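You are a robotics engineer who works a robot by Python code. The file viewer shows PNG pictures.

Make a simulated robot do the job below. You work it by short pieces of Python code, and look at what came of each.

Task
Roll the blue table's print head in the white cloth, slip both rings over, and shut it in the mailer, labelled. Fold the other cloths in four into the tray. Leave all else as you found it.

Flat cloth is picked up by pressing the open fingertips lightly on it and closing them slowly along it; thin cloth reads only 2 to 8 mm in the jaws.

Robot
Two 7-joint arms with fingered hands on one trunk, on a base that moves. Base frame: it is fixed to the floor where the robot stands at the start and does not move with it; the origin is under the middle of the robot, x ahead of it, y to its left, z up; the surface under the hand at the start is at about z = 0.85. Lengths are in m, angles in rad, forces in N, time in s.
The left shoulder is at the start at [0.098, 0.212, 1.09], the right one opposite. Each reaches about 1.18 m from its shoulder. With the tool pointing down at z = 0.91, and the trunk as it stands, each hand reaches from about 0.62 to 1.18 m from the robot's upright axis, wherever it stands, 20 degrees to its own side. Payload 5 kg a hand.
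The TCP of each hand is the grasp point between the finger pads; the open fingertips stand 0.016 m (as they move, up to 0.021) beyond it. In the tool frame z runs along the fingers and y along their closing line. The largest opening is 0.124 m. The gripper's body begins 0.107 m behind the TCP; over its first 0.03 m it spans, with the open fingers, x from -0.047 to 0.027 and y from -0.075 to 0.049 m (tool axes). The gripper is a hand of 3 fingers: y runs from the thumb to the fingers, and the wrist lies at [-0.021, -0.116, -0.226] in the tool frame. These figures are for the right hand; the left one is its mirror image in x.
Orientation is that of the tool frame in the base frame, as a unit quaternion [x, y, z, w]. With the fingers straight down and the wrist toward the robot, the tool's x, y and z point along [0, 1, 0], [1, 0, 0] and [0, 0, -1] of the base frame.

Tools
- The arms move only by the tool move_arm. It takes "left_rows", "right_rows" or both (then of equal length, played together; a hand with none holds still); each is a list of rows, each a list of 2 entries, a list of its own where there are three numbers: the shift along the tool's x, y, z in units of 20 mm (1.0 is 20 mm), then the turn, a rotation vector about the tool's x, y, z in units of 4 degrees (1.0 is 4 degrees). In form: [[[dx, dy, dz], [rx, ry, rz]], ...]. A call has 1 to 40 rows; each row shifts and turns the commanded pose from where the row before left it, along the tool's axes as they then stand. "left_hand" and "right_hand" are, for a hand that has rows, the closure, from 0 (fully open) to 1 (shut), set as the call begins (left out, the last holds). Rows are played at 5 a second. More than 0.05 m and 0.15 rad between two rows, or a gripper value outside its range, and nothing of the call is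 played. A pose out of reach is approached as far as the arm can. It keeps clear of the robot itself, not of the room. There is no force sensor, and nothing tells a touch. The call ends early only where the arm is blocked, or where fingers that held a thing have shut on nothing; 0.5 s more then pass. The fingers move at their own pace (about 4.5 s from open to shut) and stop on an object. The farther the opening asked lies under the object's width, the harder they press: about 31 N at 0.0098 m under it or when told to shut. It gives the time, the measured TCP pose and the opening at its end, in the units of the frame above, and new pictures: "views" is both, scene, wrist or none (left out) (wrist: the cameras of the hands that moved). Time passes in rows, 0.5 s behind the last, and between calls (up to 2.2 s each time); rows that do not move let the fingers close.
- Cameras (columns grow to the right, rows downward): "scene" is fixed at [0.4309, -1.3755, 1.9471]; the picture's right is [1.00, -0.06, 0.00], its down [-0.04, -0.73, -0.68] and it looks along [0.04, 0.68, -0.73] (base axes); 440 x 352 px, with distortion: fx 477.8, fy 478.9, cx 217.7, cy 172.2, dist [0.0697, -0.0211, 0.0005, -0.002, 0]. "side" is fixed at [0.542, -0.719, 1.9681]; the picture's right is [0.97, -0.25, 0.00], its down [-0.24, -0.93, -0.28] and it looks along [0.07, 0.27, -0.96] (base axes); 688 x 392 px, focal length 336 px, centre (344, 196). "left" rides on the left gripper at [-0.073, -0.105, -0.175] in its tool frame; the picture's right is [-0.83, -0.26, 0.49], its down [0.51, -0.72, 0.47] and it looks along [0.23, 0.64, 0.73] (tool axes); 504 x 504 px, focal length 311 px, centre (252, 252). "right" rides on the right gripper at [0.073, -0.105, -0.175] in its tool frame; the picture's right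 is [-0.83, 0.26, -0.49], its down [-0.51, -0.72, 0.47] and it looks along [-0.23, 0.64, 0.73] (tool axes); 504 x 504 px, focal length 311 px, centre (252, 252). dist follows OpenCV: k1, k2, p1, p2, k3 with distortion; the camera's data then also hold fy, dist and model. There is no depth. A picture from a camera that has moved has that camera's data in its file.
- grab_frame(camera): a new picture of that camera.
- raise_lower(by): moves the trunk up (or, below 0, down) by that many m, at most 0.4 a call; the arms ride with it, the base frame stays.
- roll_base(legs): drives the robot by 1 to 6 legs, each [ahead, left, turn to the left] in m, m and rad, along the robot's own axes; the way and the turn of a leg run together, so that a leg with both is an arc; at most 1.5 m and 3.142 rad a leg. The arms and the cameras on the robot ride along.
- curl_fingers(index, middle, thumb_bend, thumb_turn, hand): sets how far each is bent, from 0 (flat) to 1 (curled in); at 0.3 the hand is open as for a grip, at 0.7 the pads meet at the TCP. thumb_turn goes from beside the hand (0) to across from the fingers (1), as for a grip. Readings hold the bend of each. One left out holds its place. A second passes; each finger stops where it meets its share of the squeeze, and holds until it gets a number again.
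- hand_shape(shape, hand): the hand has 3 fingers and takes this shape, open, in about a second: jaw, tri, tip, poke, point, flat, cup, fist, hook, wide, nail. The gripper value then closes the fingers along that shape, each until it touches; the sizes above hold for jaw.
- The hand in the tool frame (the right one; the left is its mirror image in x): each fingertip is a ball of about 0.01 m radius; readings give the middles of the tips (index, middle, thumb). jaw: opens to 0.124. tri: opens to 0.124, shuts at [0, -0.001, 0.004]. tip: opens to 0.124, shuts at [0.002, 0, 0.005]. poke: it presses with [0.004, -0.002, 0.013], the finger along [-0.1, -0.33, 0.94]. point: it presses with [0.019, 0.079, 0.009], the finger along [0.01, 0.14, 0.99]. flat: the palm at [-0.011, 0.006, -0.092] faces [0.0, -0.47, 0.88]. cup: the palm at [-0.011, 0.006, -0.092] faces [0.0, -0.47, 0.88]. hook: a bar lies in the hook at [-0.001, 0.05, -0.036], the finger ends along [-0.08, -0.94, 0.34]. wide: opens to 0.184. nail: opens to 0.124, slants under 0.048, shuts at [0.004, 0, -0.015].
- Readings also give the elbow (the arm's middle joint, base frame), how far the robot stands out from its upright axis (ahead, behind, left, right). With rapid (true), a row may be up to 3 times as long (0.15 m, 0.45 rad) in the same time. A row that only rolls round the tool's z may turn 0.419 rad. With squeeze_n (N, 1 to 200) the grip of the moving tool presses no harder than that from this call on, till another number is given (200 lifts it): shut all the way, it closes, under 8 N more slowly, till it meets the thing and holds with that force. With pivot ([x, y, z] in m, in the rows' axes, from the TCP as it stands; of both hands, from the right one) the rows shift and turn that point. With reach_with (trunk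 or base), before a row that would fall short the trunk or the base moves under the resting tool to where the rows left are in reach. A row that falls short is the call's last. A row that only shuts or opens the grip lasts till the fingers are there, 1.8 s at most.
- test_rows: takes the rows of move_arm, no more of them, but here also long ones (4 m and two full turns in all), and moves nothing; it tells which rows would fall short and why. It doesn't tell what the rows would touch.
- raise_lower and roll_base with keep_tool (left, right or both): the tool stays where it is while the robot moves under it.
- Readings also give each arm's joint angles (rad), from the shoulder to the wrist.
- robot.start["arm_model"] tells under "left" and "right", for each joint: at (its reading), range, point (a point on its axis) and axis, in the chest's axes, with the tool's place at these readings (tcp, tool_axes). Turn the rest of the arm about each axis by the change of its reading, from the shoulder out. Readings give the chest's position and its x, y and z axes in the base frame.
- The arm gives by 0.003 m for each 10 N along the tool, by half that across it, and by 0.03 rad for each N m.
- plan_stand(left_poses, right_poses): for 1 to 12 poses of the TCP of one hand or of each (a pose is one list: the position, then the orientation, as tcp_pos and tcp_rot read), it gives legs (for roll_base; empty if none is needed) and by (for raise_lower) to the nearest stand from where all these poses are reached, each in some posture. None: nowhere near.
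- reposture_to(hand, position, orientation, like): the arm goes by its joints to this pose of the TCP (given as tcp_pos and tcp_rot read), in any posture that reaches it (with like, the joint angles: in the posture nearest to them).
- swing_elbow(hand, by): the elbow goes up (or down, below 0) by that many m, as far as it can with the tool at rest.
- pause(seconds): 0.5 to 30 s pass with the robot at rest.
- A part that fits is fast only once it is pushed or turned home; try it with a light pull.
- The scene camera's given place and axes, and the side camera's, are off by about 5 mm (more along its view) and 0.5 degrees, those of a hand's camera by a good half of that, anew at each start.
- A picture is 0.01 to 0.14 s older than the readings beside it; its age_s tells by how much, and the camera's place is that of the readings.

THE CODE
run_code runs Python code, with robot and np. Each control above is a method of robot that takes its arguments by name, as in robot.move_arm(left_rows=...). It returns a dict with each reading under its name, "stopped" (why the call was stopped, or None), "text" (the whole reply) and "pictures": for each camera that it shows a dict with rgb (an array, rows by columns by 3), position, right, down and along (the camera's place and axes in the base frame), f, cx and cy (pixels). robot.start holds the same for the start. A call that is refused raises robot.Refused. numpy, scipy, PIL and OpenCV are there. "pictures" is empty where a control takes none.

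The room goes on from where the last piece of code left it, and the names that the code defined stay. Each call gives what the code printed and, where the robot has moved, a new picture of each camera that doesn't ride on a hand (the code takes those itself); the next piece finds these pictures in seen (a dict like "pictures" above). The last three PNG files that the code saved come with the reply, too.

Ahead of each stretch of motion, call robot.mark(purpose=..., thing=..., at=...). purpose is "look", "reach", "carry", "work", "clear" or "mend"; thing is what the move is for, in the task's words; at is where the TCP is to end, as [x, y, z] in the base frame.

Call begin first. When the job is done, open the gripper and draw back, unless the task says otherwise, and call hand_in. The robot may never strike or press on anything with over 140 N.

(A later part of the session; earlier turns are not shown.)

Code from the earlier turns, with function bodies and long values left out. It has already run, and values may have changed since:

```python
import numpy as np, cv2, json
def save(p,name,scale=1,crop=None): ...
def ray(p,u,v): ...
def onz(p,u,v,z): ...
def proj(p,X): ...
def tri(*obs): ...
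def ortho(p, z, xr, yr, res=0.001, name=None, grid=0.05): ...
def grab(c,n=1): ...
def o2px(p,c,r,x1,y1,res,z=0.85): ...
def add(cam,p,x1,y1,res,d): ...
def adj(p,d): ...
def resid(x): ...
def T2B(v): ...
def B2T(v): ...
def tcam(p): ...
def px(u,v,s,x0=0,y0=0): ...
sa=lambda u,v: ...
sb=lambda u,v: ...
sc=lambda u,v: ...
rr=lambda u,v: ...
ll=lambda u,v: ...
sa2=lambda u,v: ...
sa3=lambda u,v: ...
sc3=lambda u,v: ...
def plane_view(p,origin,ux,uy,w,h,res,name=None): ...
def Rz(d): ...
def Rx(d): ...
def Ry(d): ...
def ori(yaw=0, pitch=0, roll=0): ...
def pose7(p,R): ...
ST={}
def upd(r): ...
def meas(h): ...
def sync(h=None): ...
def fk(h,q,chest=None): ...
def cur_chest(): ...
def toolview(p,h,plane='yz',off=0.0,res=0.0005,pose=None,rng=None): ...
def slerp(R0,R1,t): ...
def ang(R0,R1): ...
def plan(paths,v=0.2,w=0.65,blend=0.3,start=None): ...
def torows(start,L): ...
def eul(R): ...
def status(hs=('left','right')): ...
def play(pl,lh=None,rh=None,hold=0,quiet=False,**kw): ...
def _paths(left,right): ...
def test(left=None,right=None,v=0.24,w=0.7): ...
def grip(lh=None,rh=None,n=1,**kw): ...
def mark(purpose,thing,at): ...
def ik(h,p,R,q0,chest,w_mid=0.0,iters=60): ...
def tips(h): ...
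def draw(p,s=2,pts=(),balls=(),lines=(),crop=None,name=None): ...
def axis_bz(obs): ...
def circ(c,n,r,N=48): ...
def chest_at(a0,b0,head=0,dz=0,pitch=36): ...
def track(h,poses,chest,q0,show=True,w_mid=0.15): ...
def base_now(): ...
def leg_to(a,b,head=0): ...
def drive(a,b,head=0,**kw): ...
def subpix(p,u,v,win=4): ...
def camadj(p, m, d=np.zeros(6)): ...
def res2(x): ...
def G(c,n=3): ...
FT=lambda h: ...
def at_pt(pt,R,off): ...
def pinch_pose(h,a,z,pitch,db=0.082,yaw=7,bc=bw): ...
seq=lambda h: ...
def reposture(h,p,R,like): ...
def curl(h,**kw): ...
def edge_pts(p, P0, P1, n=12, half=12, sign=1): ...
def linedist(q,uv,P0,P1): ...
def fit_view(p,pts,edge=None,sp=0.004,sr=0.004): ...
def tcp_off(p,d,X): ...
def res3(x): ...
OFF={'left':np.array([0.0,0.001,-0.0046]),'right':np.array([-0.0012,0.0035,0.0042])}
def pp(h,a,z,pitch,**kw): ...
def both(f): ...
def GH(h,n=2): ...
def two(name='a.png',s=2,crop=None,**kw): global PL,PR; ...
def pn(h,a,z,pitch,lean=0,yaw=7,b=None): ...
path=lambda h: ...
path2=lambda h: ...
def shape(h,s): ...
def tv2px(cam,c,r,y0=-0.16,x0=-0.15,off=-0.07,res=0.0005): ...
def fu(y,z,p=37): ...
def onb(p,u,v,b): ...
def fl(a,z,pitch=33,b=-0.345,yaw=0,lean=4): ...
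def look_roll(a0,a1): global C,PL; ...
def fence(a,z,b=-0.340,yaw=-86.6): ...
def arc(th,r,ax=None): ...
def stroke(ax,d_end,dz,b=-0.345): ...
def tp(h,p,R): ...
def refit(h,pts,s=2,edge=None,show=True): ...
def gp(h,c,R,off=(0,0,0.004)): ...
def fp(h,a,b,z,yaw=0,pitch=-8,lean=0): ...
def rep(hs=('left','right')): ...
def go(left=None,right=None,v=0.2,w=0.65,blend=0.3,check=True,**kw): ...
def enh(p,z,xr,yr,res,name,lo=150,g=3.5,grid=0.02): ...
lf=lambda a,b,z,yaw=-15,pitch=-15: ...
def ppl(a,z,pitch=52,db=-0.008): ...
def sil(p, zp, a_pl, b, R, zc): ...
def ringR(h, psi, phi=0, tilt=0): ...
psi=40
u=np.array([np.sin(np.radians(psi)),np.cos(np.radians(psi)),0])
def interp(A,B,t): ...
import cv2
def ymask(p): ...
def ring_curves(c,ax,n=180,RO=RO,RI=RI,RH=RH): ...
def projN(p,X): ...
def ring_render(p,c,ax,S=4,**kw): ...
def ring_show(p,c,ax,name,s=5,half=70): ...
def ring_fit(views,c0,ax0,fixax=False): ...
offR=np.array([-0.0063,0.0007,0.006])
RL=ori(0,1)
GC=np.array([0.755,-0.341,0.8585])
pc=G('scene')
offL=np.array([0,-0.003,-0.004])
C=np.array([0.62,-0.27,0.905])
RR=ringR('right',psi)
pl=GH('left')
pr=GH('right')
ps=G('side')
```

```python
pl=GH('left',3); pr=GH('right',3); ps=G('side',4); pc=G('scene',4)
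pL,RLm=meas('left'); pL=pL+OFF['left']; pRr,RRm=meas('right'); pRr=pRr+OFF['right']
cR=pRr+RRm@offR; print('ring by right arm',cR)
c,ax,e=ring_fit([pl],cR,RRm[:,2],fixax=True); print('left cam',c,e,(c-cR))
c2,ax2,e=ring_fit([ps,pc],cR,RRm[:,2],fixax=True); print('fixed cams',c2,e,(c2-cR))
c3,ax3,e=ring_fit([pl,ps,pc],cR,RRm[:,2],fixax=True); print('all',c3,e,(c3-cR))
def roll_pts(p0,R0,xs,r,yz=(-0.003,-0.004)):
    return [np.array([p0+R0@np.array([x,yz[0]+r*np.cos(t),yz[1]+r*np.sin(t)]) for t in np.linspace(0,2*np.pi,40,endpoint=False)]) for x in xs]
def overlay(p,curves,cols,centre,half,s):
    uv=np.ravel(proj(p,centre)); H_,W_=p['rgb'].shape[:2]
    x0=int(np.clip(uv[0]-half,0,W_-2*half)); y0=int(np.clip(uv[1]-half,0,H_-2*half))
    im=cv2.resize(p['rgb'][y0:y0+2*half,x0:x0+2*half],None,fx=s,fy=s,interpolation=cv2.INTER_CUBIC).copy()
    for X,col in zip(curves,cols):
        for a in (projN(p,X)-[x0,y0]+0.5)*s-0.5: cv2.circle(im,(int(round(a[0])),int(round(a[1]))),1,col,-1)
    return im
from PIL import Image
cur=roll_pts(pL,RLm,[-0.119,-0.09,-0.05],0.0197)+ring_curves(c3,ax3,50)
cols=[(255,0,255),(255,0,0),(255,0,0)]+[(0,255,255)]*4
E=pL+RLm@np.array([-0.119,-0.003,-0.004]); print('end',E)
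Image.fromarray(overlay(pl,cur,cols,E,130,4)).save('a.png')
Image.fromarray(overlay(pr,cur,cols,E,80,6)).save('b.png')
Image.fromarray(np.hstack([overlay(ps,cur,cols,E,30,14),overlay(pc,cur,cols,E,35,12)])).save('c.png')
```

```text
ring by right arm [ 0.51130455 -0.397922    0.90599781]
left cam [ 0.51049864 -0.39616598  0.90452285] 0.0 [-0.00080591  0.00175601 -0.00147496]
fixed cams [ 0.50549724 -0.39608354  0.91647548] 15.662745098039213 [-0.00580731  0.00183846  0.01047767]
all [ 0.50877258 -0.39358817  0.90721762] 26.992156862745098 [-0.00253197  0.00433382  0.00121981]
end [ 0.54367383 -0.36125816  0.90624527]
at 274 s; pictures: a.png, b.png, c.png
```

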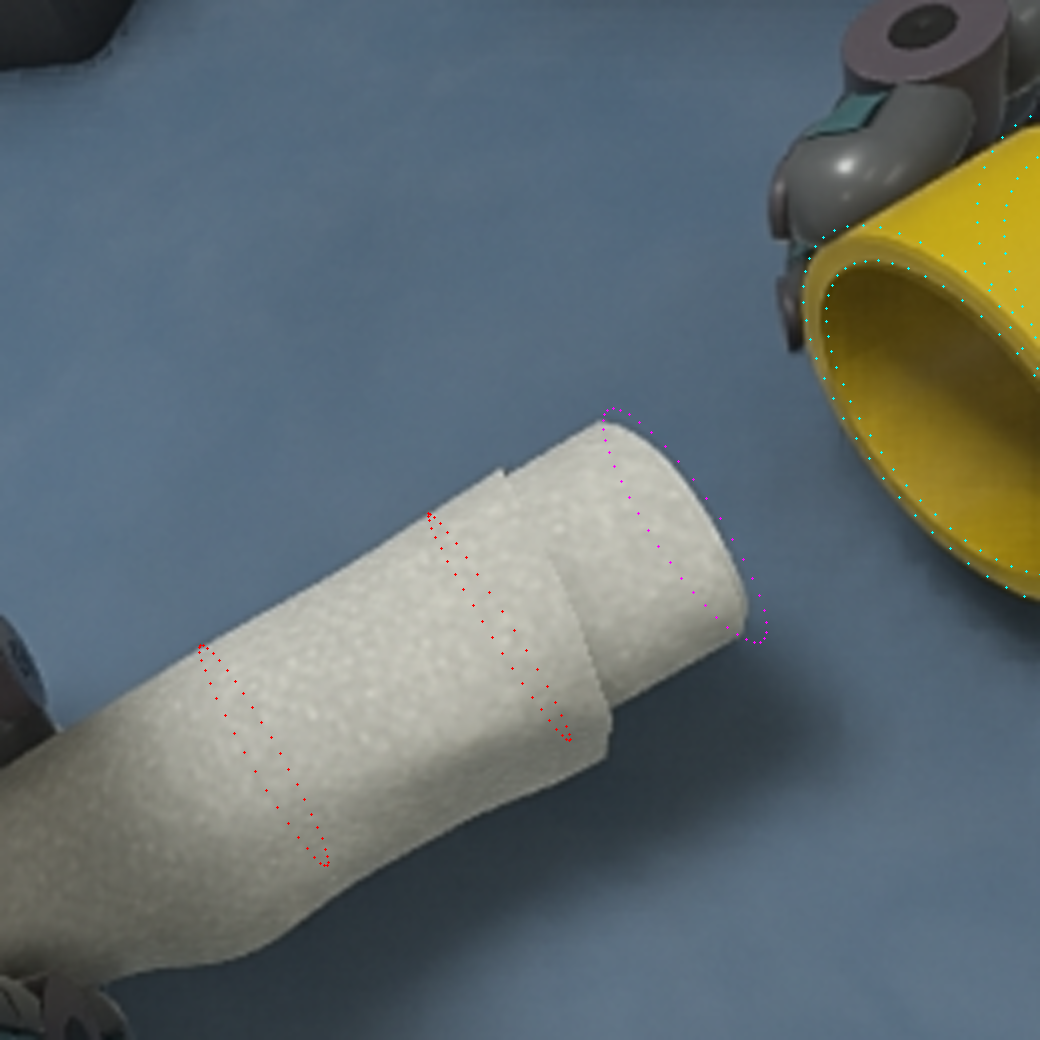

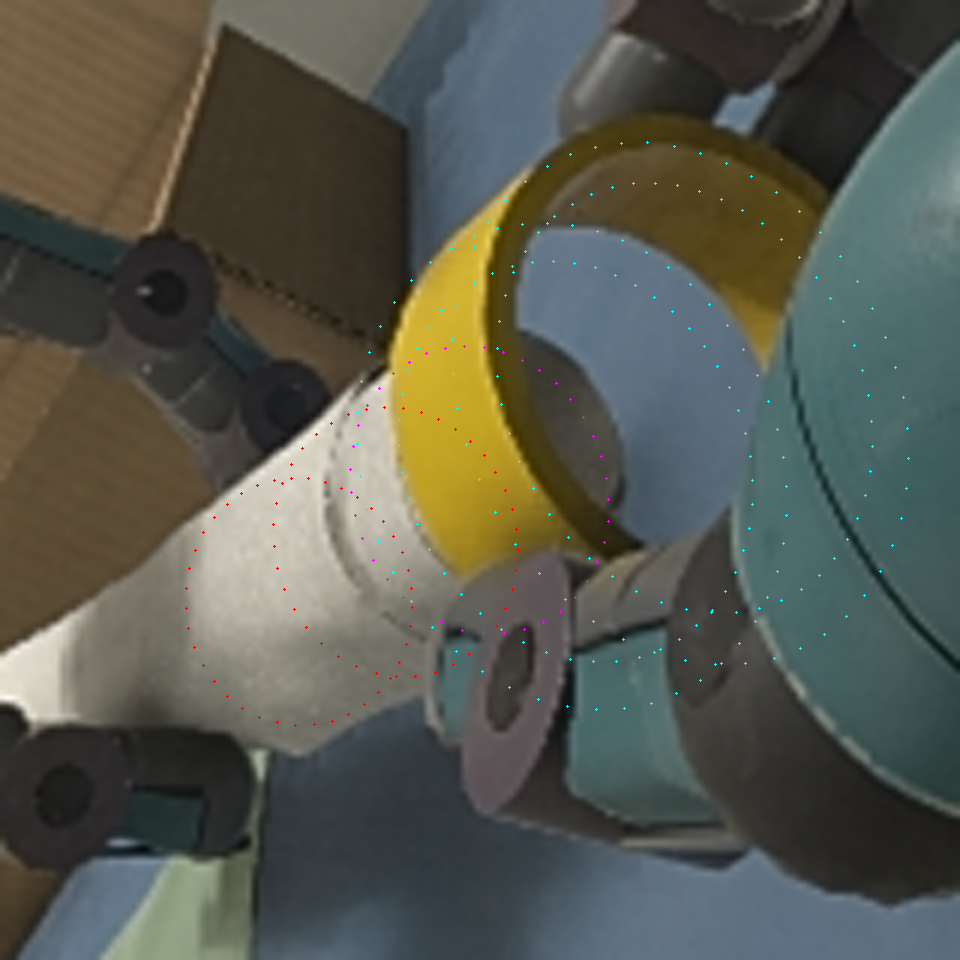

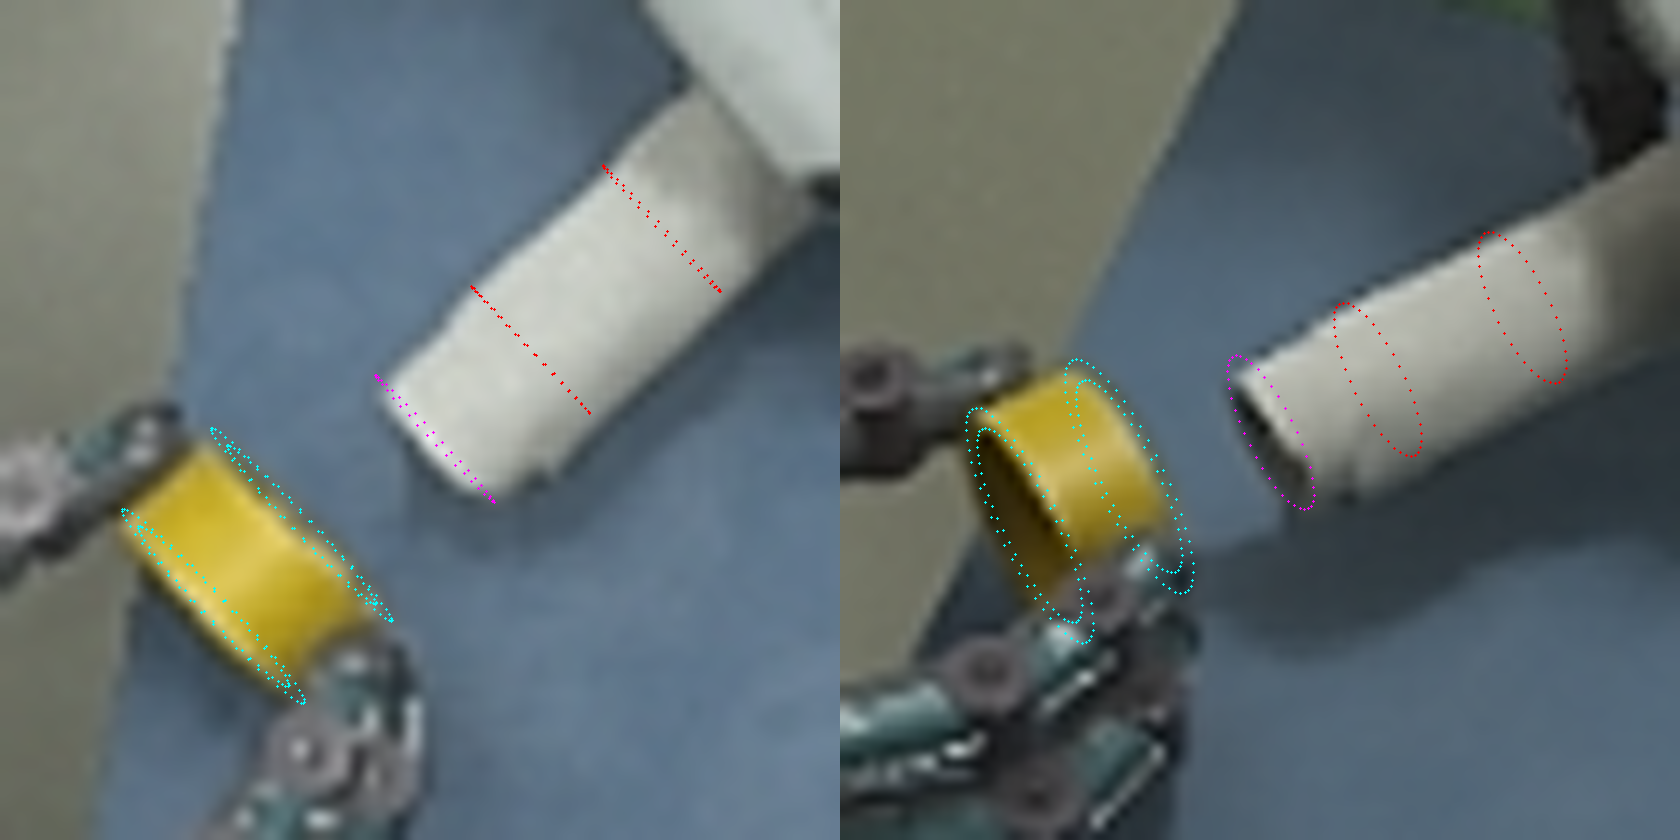

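```python
nn=np.array([np.cos(np.radians(psi)),-np.sin(np.radians(psi)),0]); kk=np.array([0,0,1.])
def rp(lead,dn=0,dz=0,phi=0):
    return gp('right',C+(lead-0.014)*u+(0.003+dn)*nn+(0.0017+dz)*kk,ringR('right',psi,phi),offR)
mark('work','ring (right), slip it over the roll',rp(-0.04)[0])
go(right=[rp(-0.135,0,0),rp(-0.101,-0.0003,0)],v=0.035)
def look_ring(h='right',lead=-0.1):
    global pl,pr,ps,pc
    pl=GH('left',2); pr=GH('right',2); ps=G('side',2); pc=G('scene',2)
    E=C+lead*u
    Image.fromarray(overlay(pl,[],[],E,130,4)).save('a.png')
    Image.fromarray(overlay(pr,[],[],E,100,5)).save('b.png')
    Image.fromarray(np.hstack([overlay(ps,[],[],E,30,14),overlay(pc,[],[],E,35,12)])).save('c.png')
look_ring()
print(ST['left_width'],ST['right_width'])
```

```text
rows 10 t 276.7
right tcp [ 0.5444 -0.3665  0.9095] z=[0.64 0.77 0.  ] y=[ 0.77 -0.64 -0.01] err mm [-0.6  1.   0.7] deg 0.5 w 0.0486 q [0.756, 0.489, -0.592, 2.063, -0.494, -0.637, 2.536] elb [-0.01 -0.75  0.77]
0.0276 0.0486
at 278 s; pictures: scene, side, a.png, b.png, c.png
```

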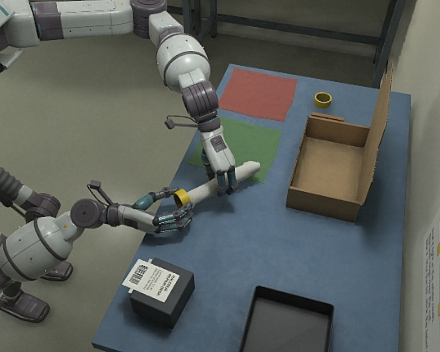

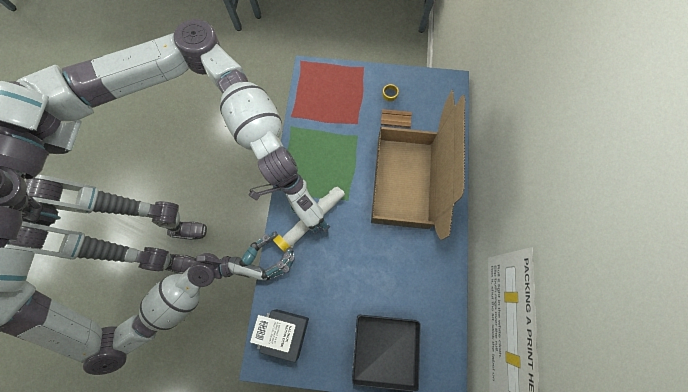

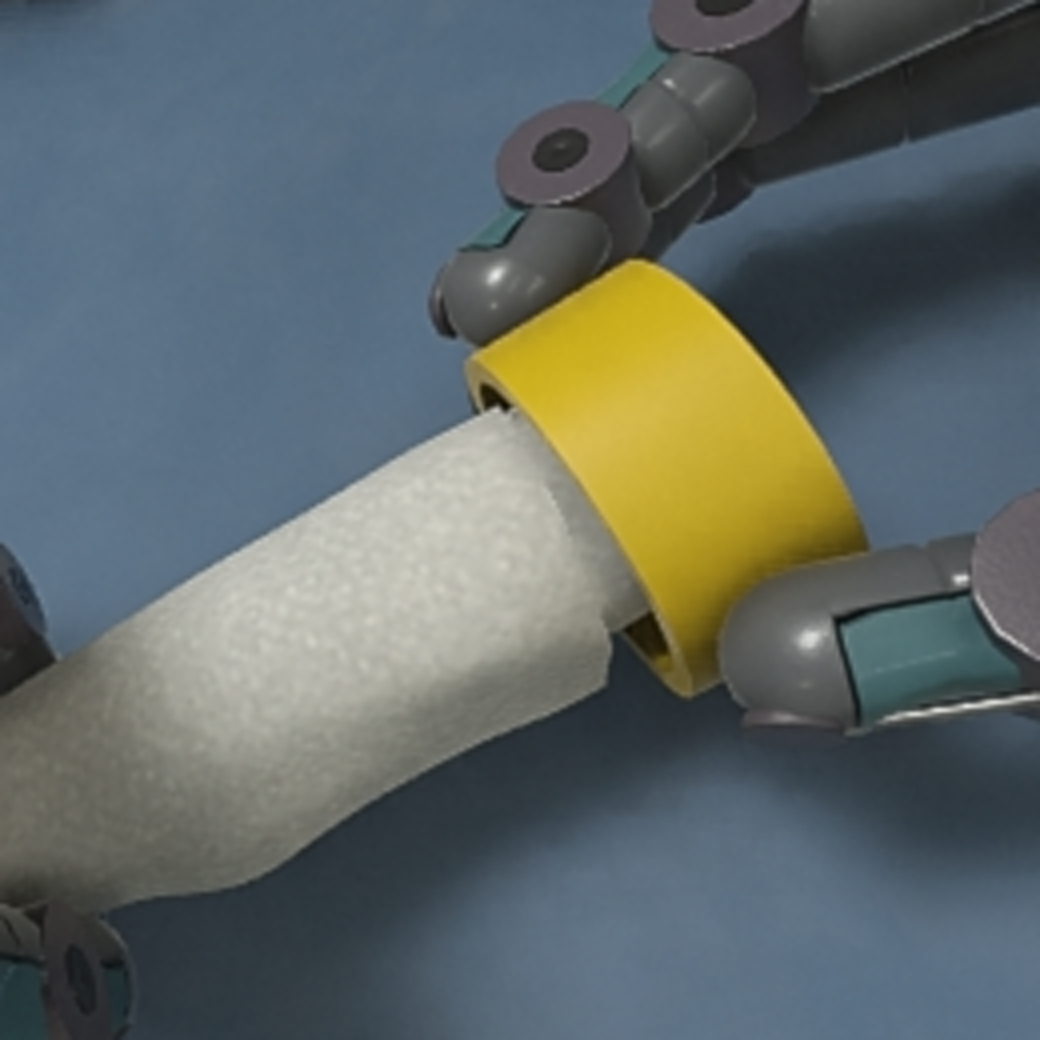

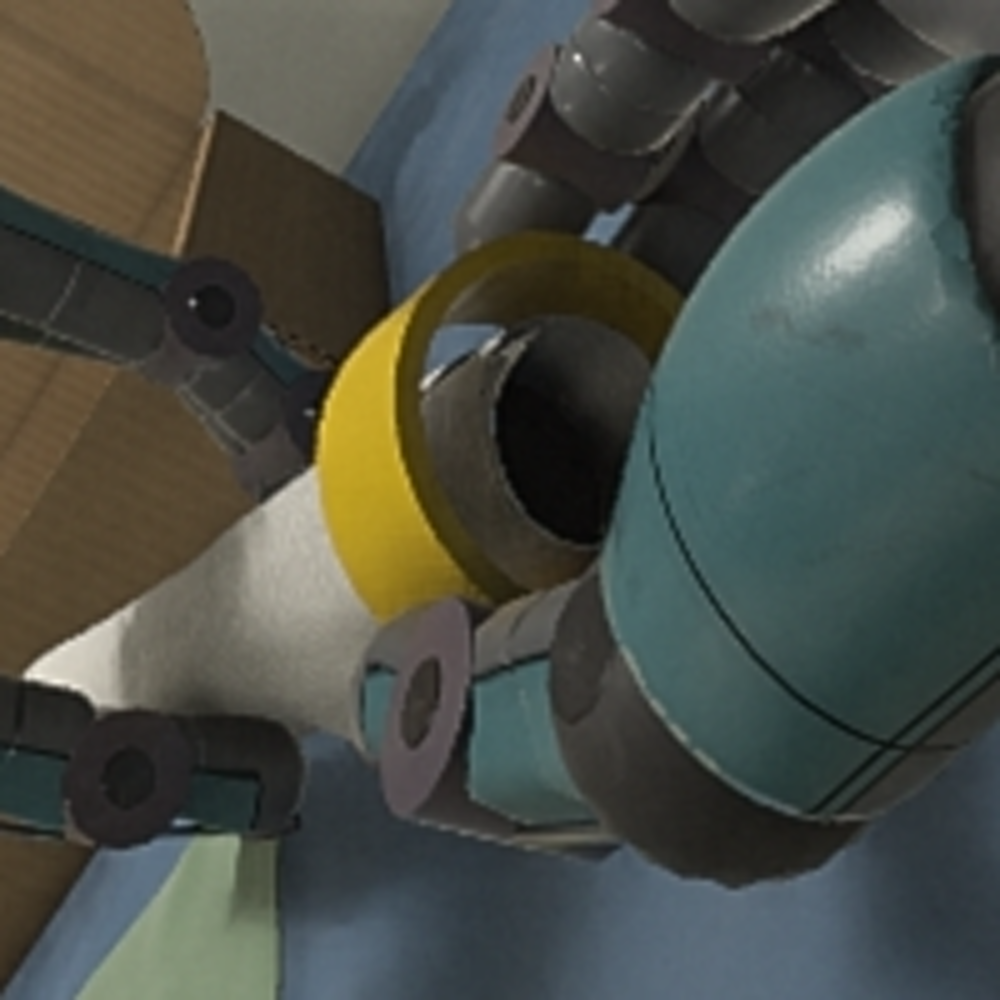

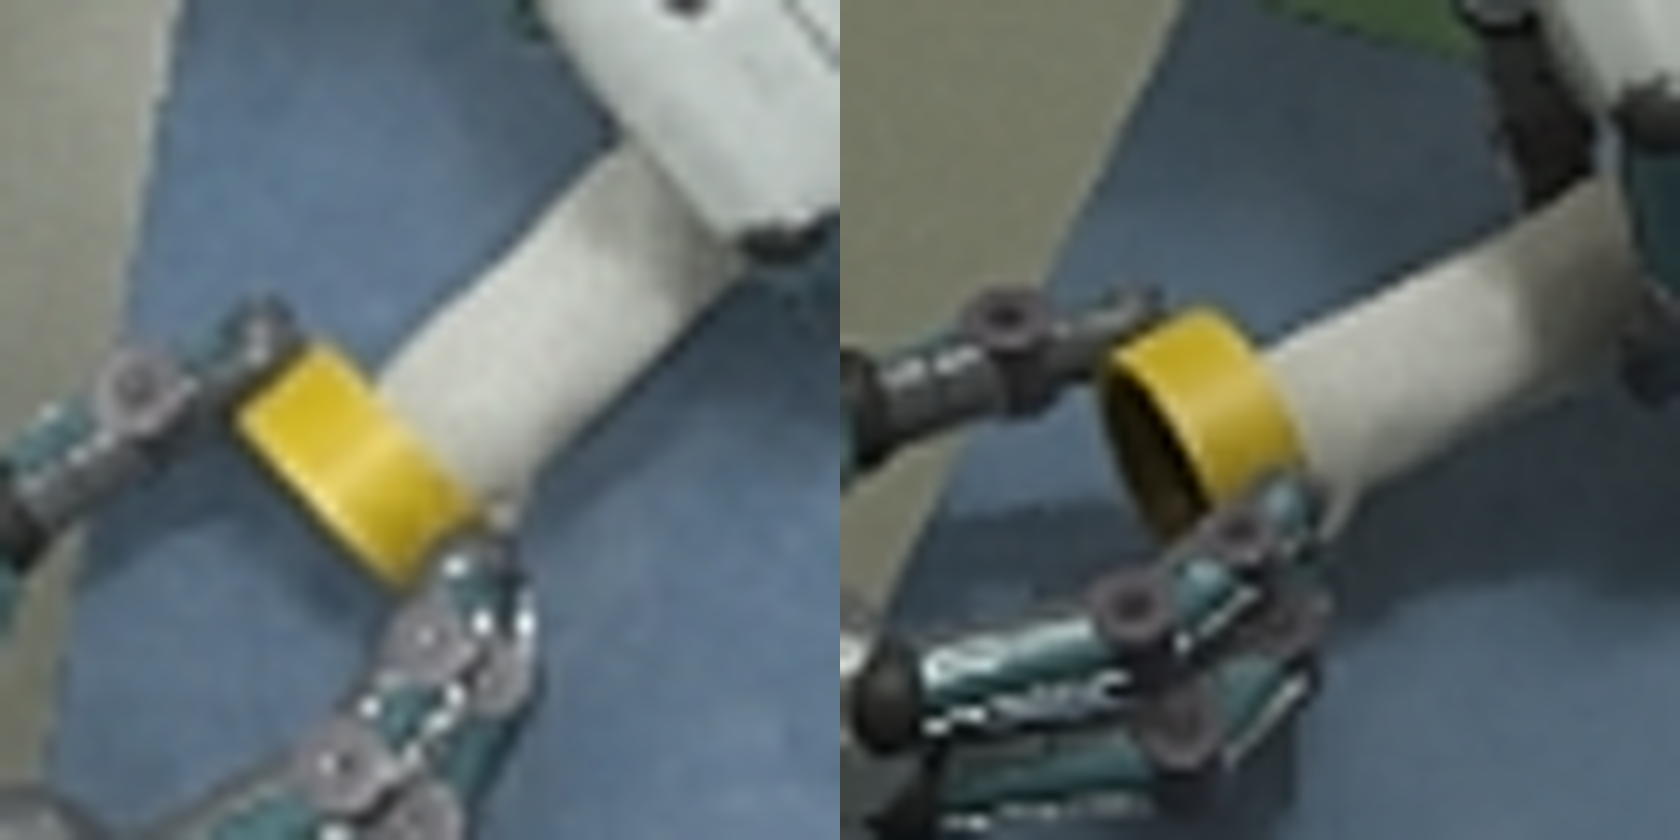

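```python
go(right=[rp(-0.101,0.0,-0.0025),rp(-0.092,0.0,-0.0025),rp(-0.080,-0.001,-0.0022)],v=0.015)
look_ring()
print(ST['left_width'],ST['right_width'])
```

```text
rows 10 t 282.4
right tcp [ 0.5573 -0.3499  0.9079] z=[0.64 0.77 0.  ] y=[ 0.77 -0.64 -0.01] err mm [-0.6  1.1  1.3] deg 0.5 w 0.0484 q [0.78, 0.447, -0.604, 2.025, -0.499, -0.635, 2.517] elb [ 0.   -0.73  0.76]
0.0276 0.0484
at 282 s; pictures: scene, side, a.png, b.png, c.png
```

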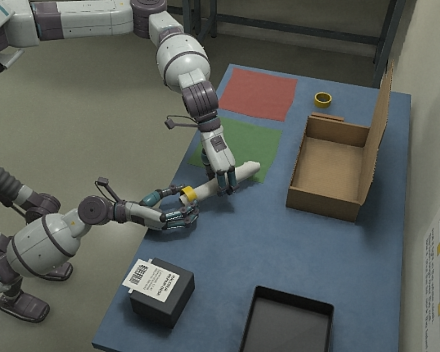

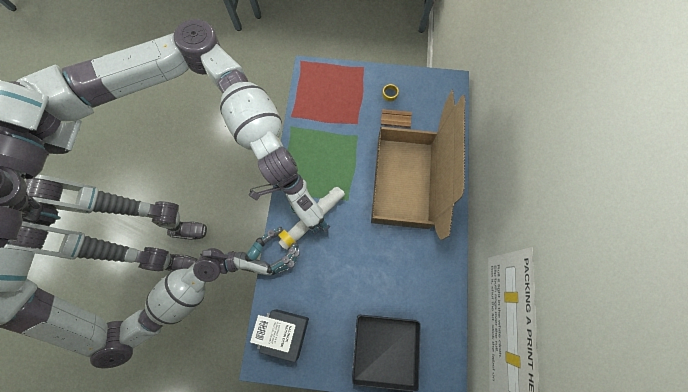

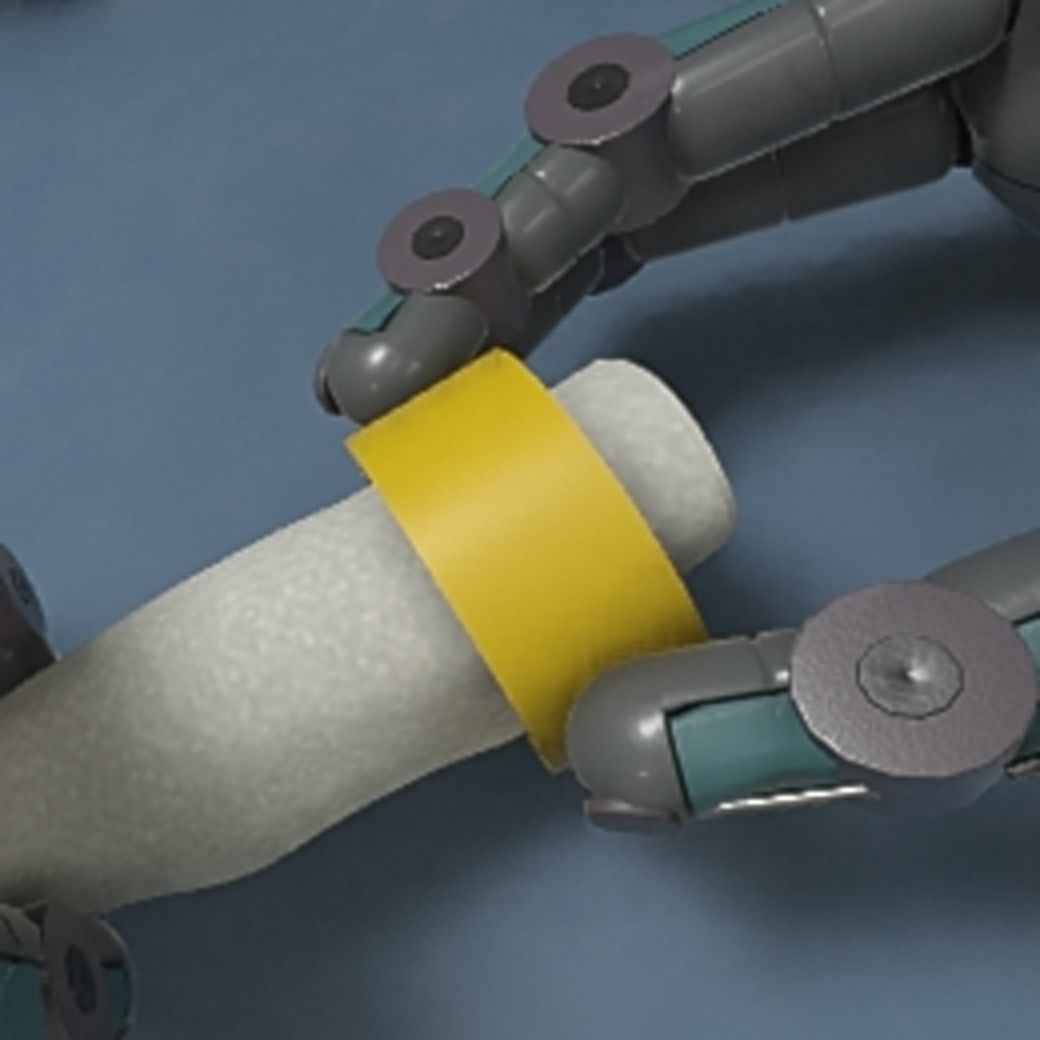

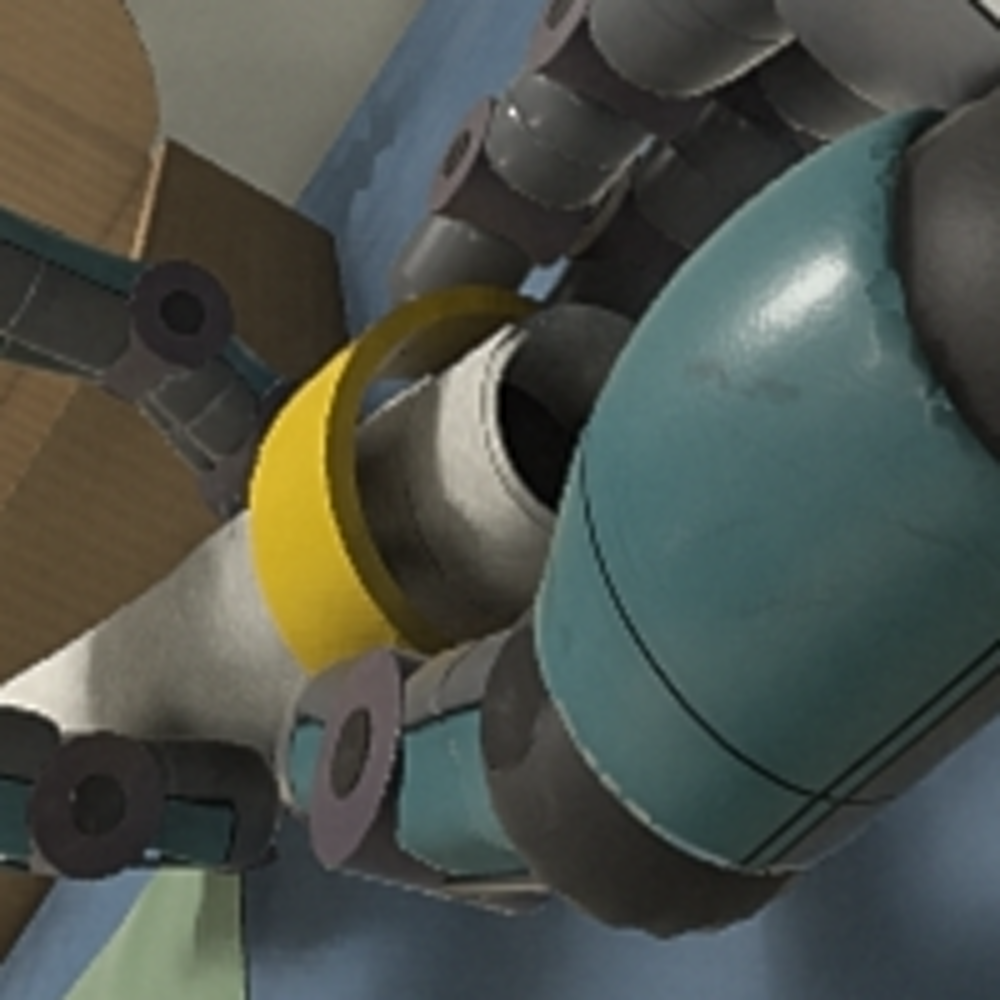

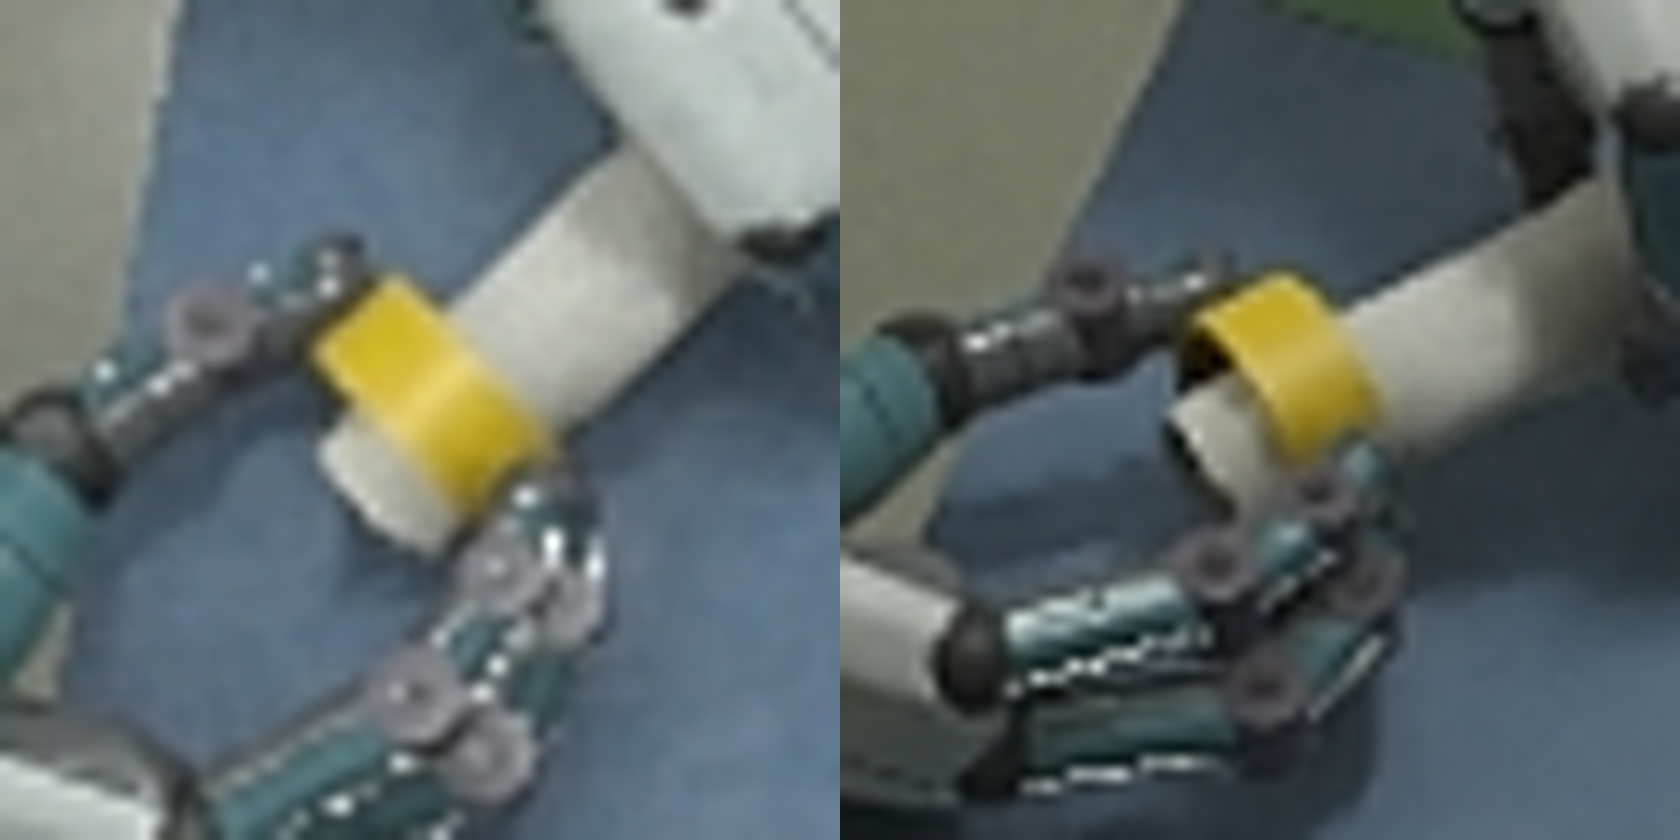

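```python
go(right=[rp(-0.038,-0.0012,-0.002)],v=0.03)
look_ring(lead=-0.06)
print(ST['left_width'],ST['right_width'])
```

```text
rows 9 t 284.5
right tcp [ 0.5843 -0.3171  0.9074] z=[0.64 0.77 0.  ] y=[ 0.77 -0.64 -0.01] err mm [-0.5  1.5  0.6] deg 0.5 w 0.0488 q [0.843, 0.379, -0.641, 1.944, -0.52, -0.642, 2.515] elb [ 0.03 -0.7   0.76]
0.0276 0.0488
at 285 s; pictures: scene, side, a.png, b.png, c.png
```

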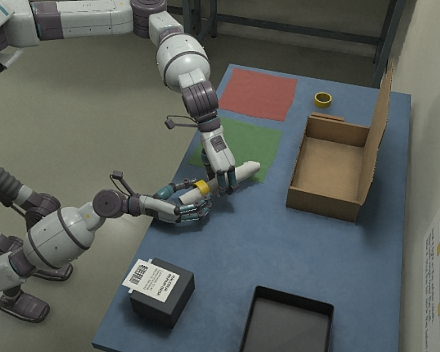

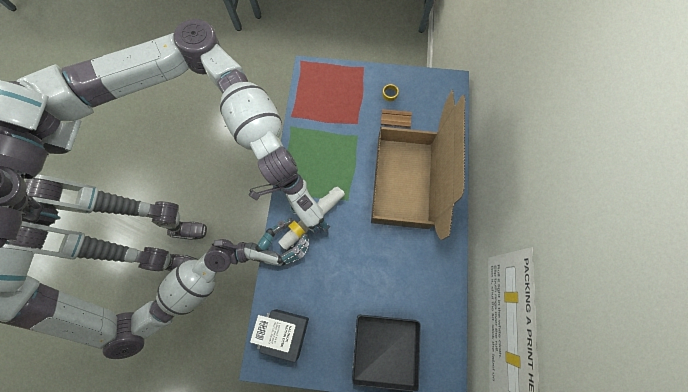

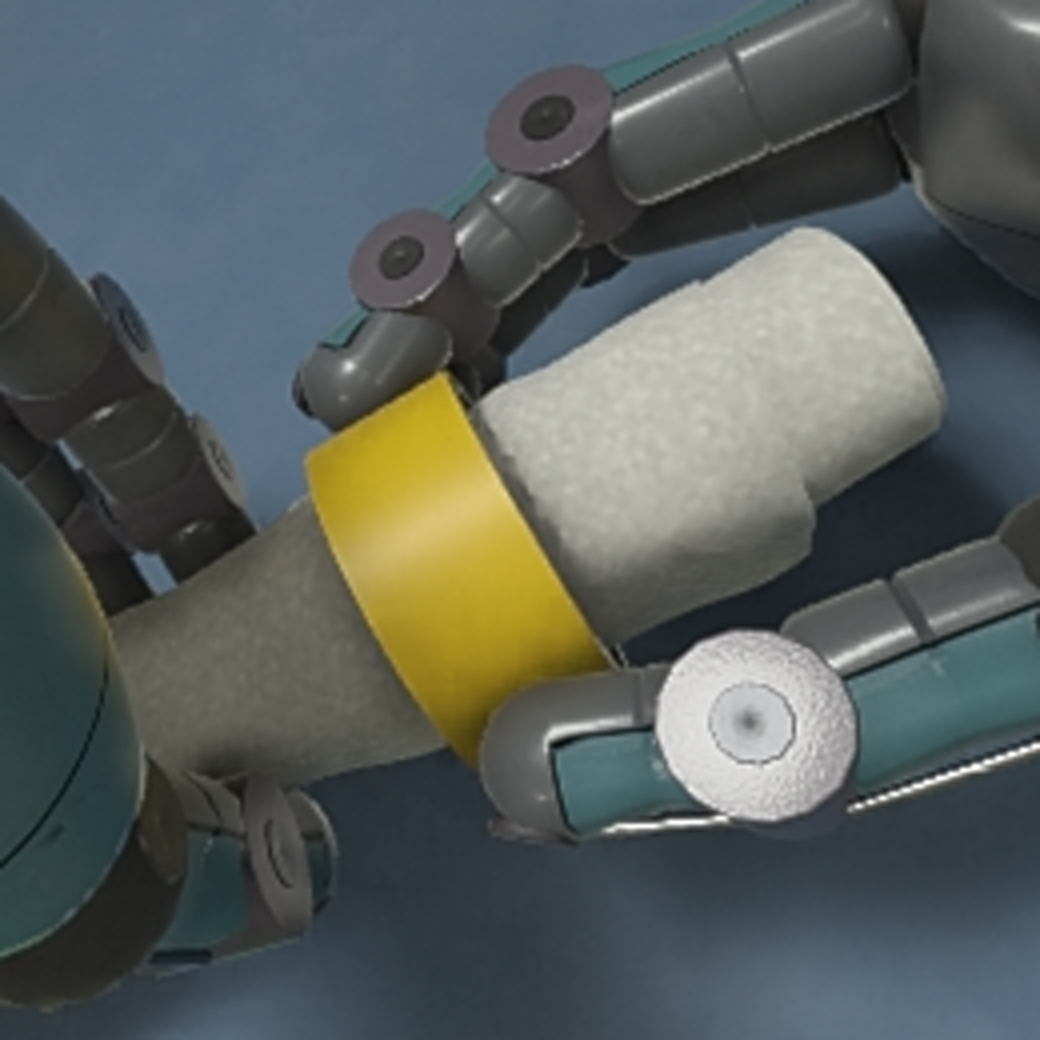

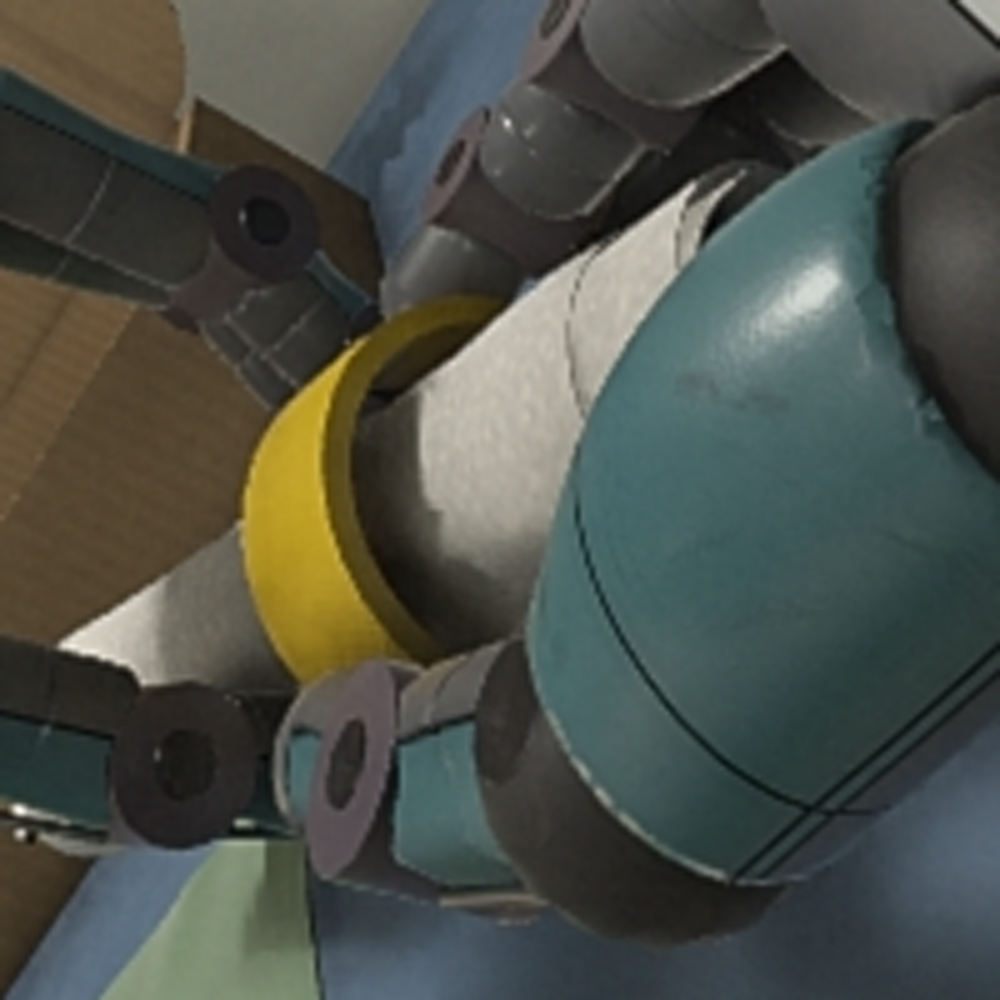

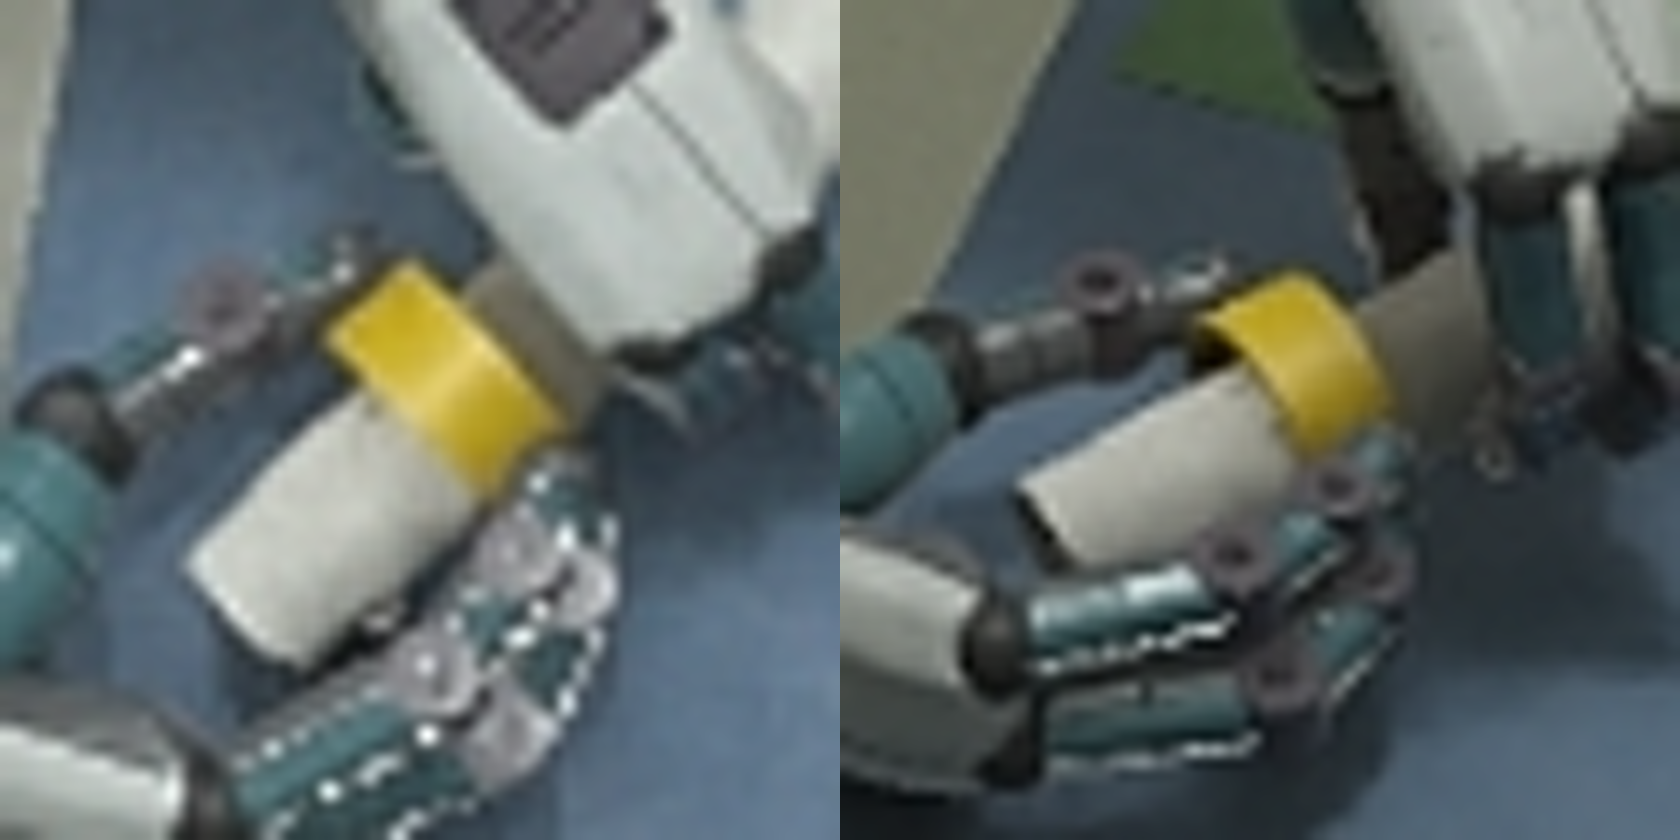

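```python
mark('clear','ring (right)',rp(-0.15)[0])
go(right=[rp(-0.038,-0.0006,-0.004)],v=0.02,quiet=True)
grip(rh=0.33)
go(right=[rp(-0.135,0,-0.002),gp('right',C-0.20*u+[0,0,0.03],ringR('right',psi,0,8),offR)],v=0.10)
look_ring(lead=-0.06)
print(ST['left_width'],ST['stands out'],ST['trunk travel left (down, up)'],ST['chest position'])
```

```text
rows 1 t 286.8
right tcp [ 0.5849 -0.3174  0.906 ] z=[0.64 0.77 0.  ] y=[ 0.77 -0.64 -0.01] err mm [-0.3  1.6  1.2] deg 0.5 w 0.0832 q [0.841, 0.377, -0.639, 1.941, -0.524, -0.639, 2.517] elb [ 0.03 -0.7   0.76]
rows 10 t 289.2
right tcp [ 0.4887 -0.4291  0.9385] z=[ 0.63  0.76 -0.14] y=[ 0.77 -0.64 -0.  ] err mm [-0.1  1.1  0.6] deg 0.4 w 0.0832 q [0.74, 0.742, -0.579, 2.281, -0.283, -0.803, 2.468] elb [-0.03 -0.85  0.83]
0.0276 [0.91, 0.28, 0.57, 0.61] [-0.379, 0.184] [-0.2521, -0.259, 1.1946]
at 289 s; pictures: scene, side, a.png, b.png, c.png
```

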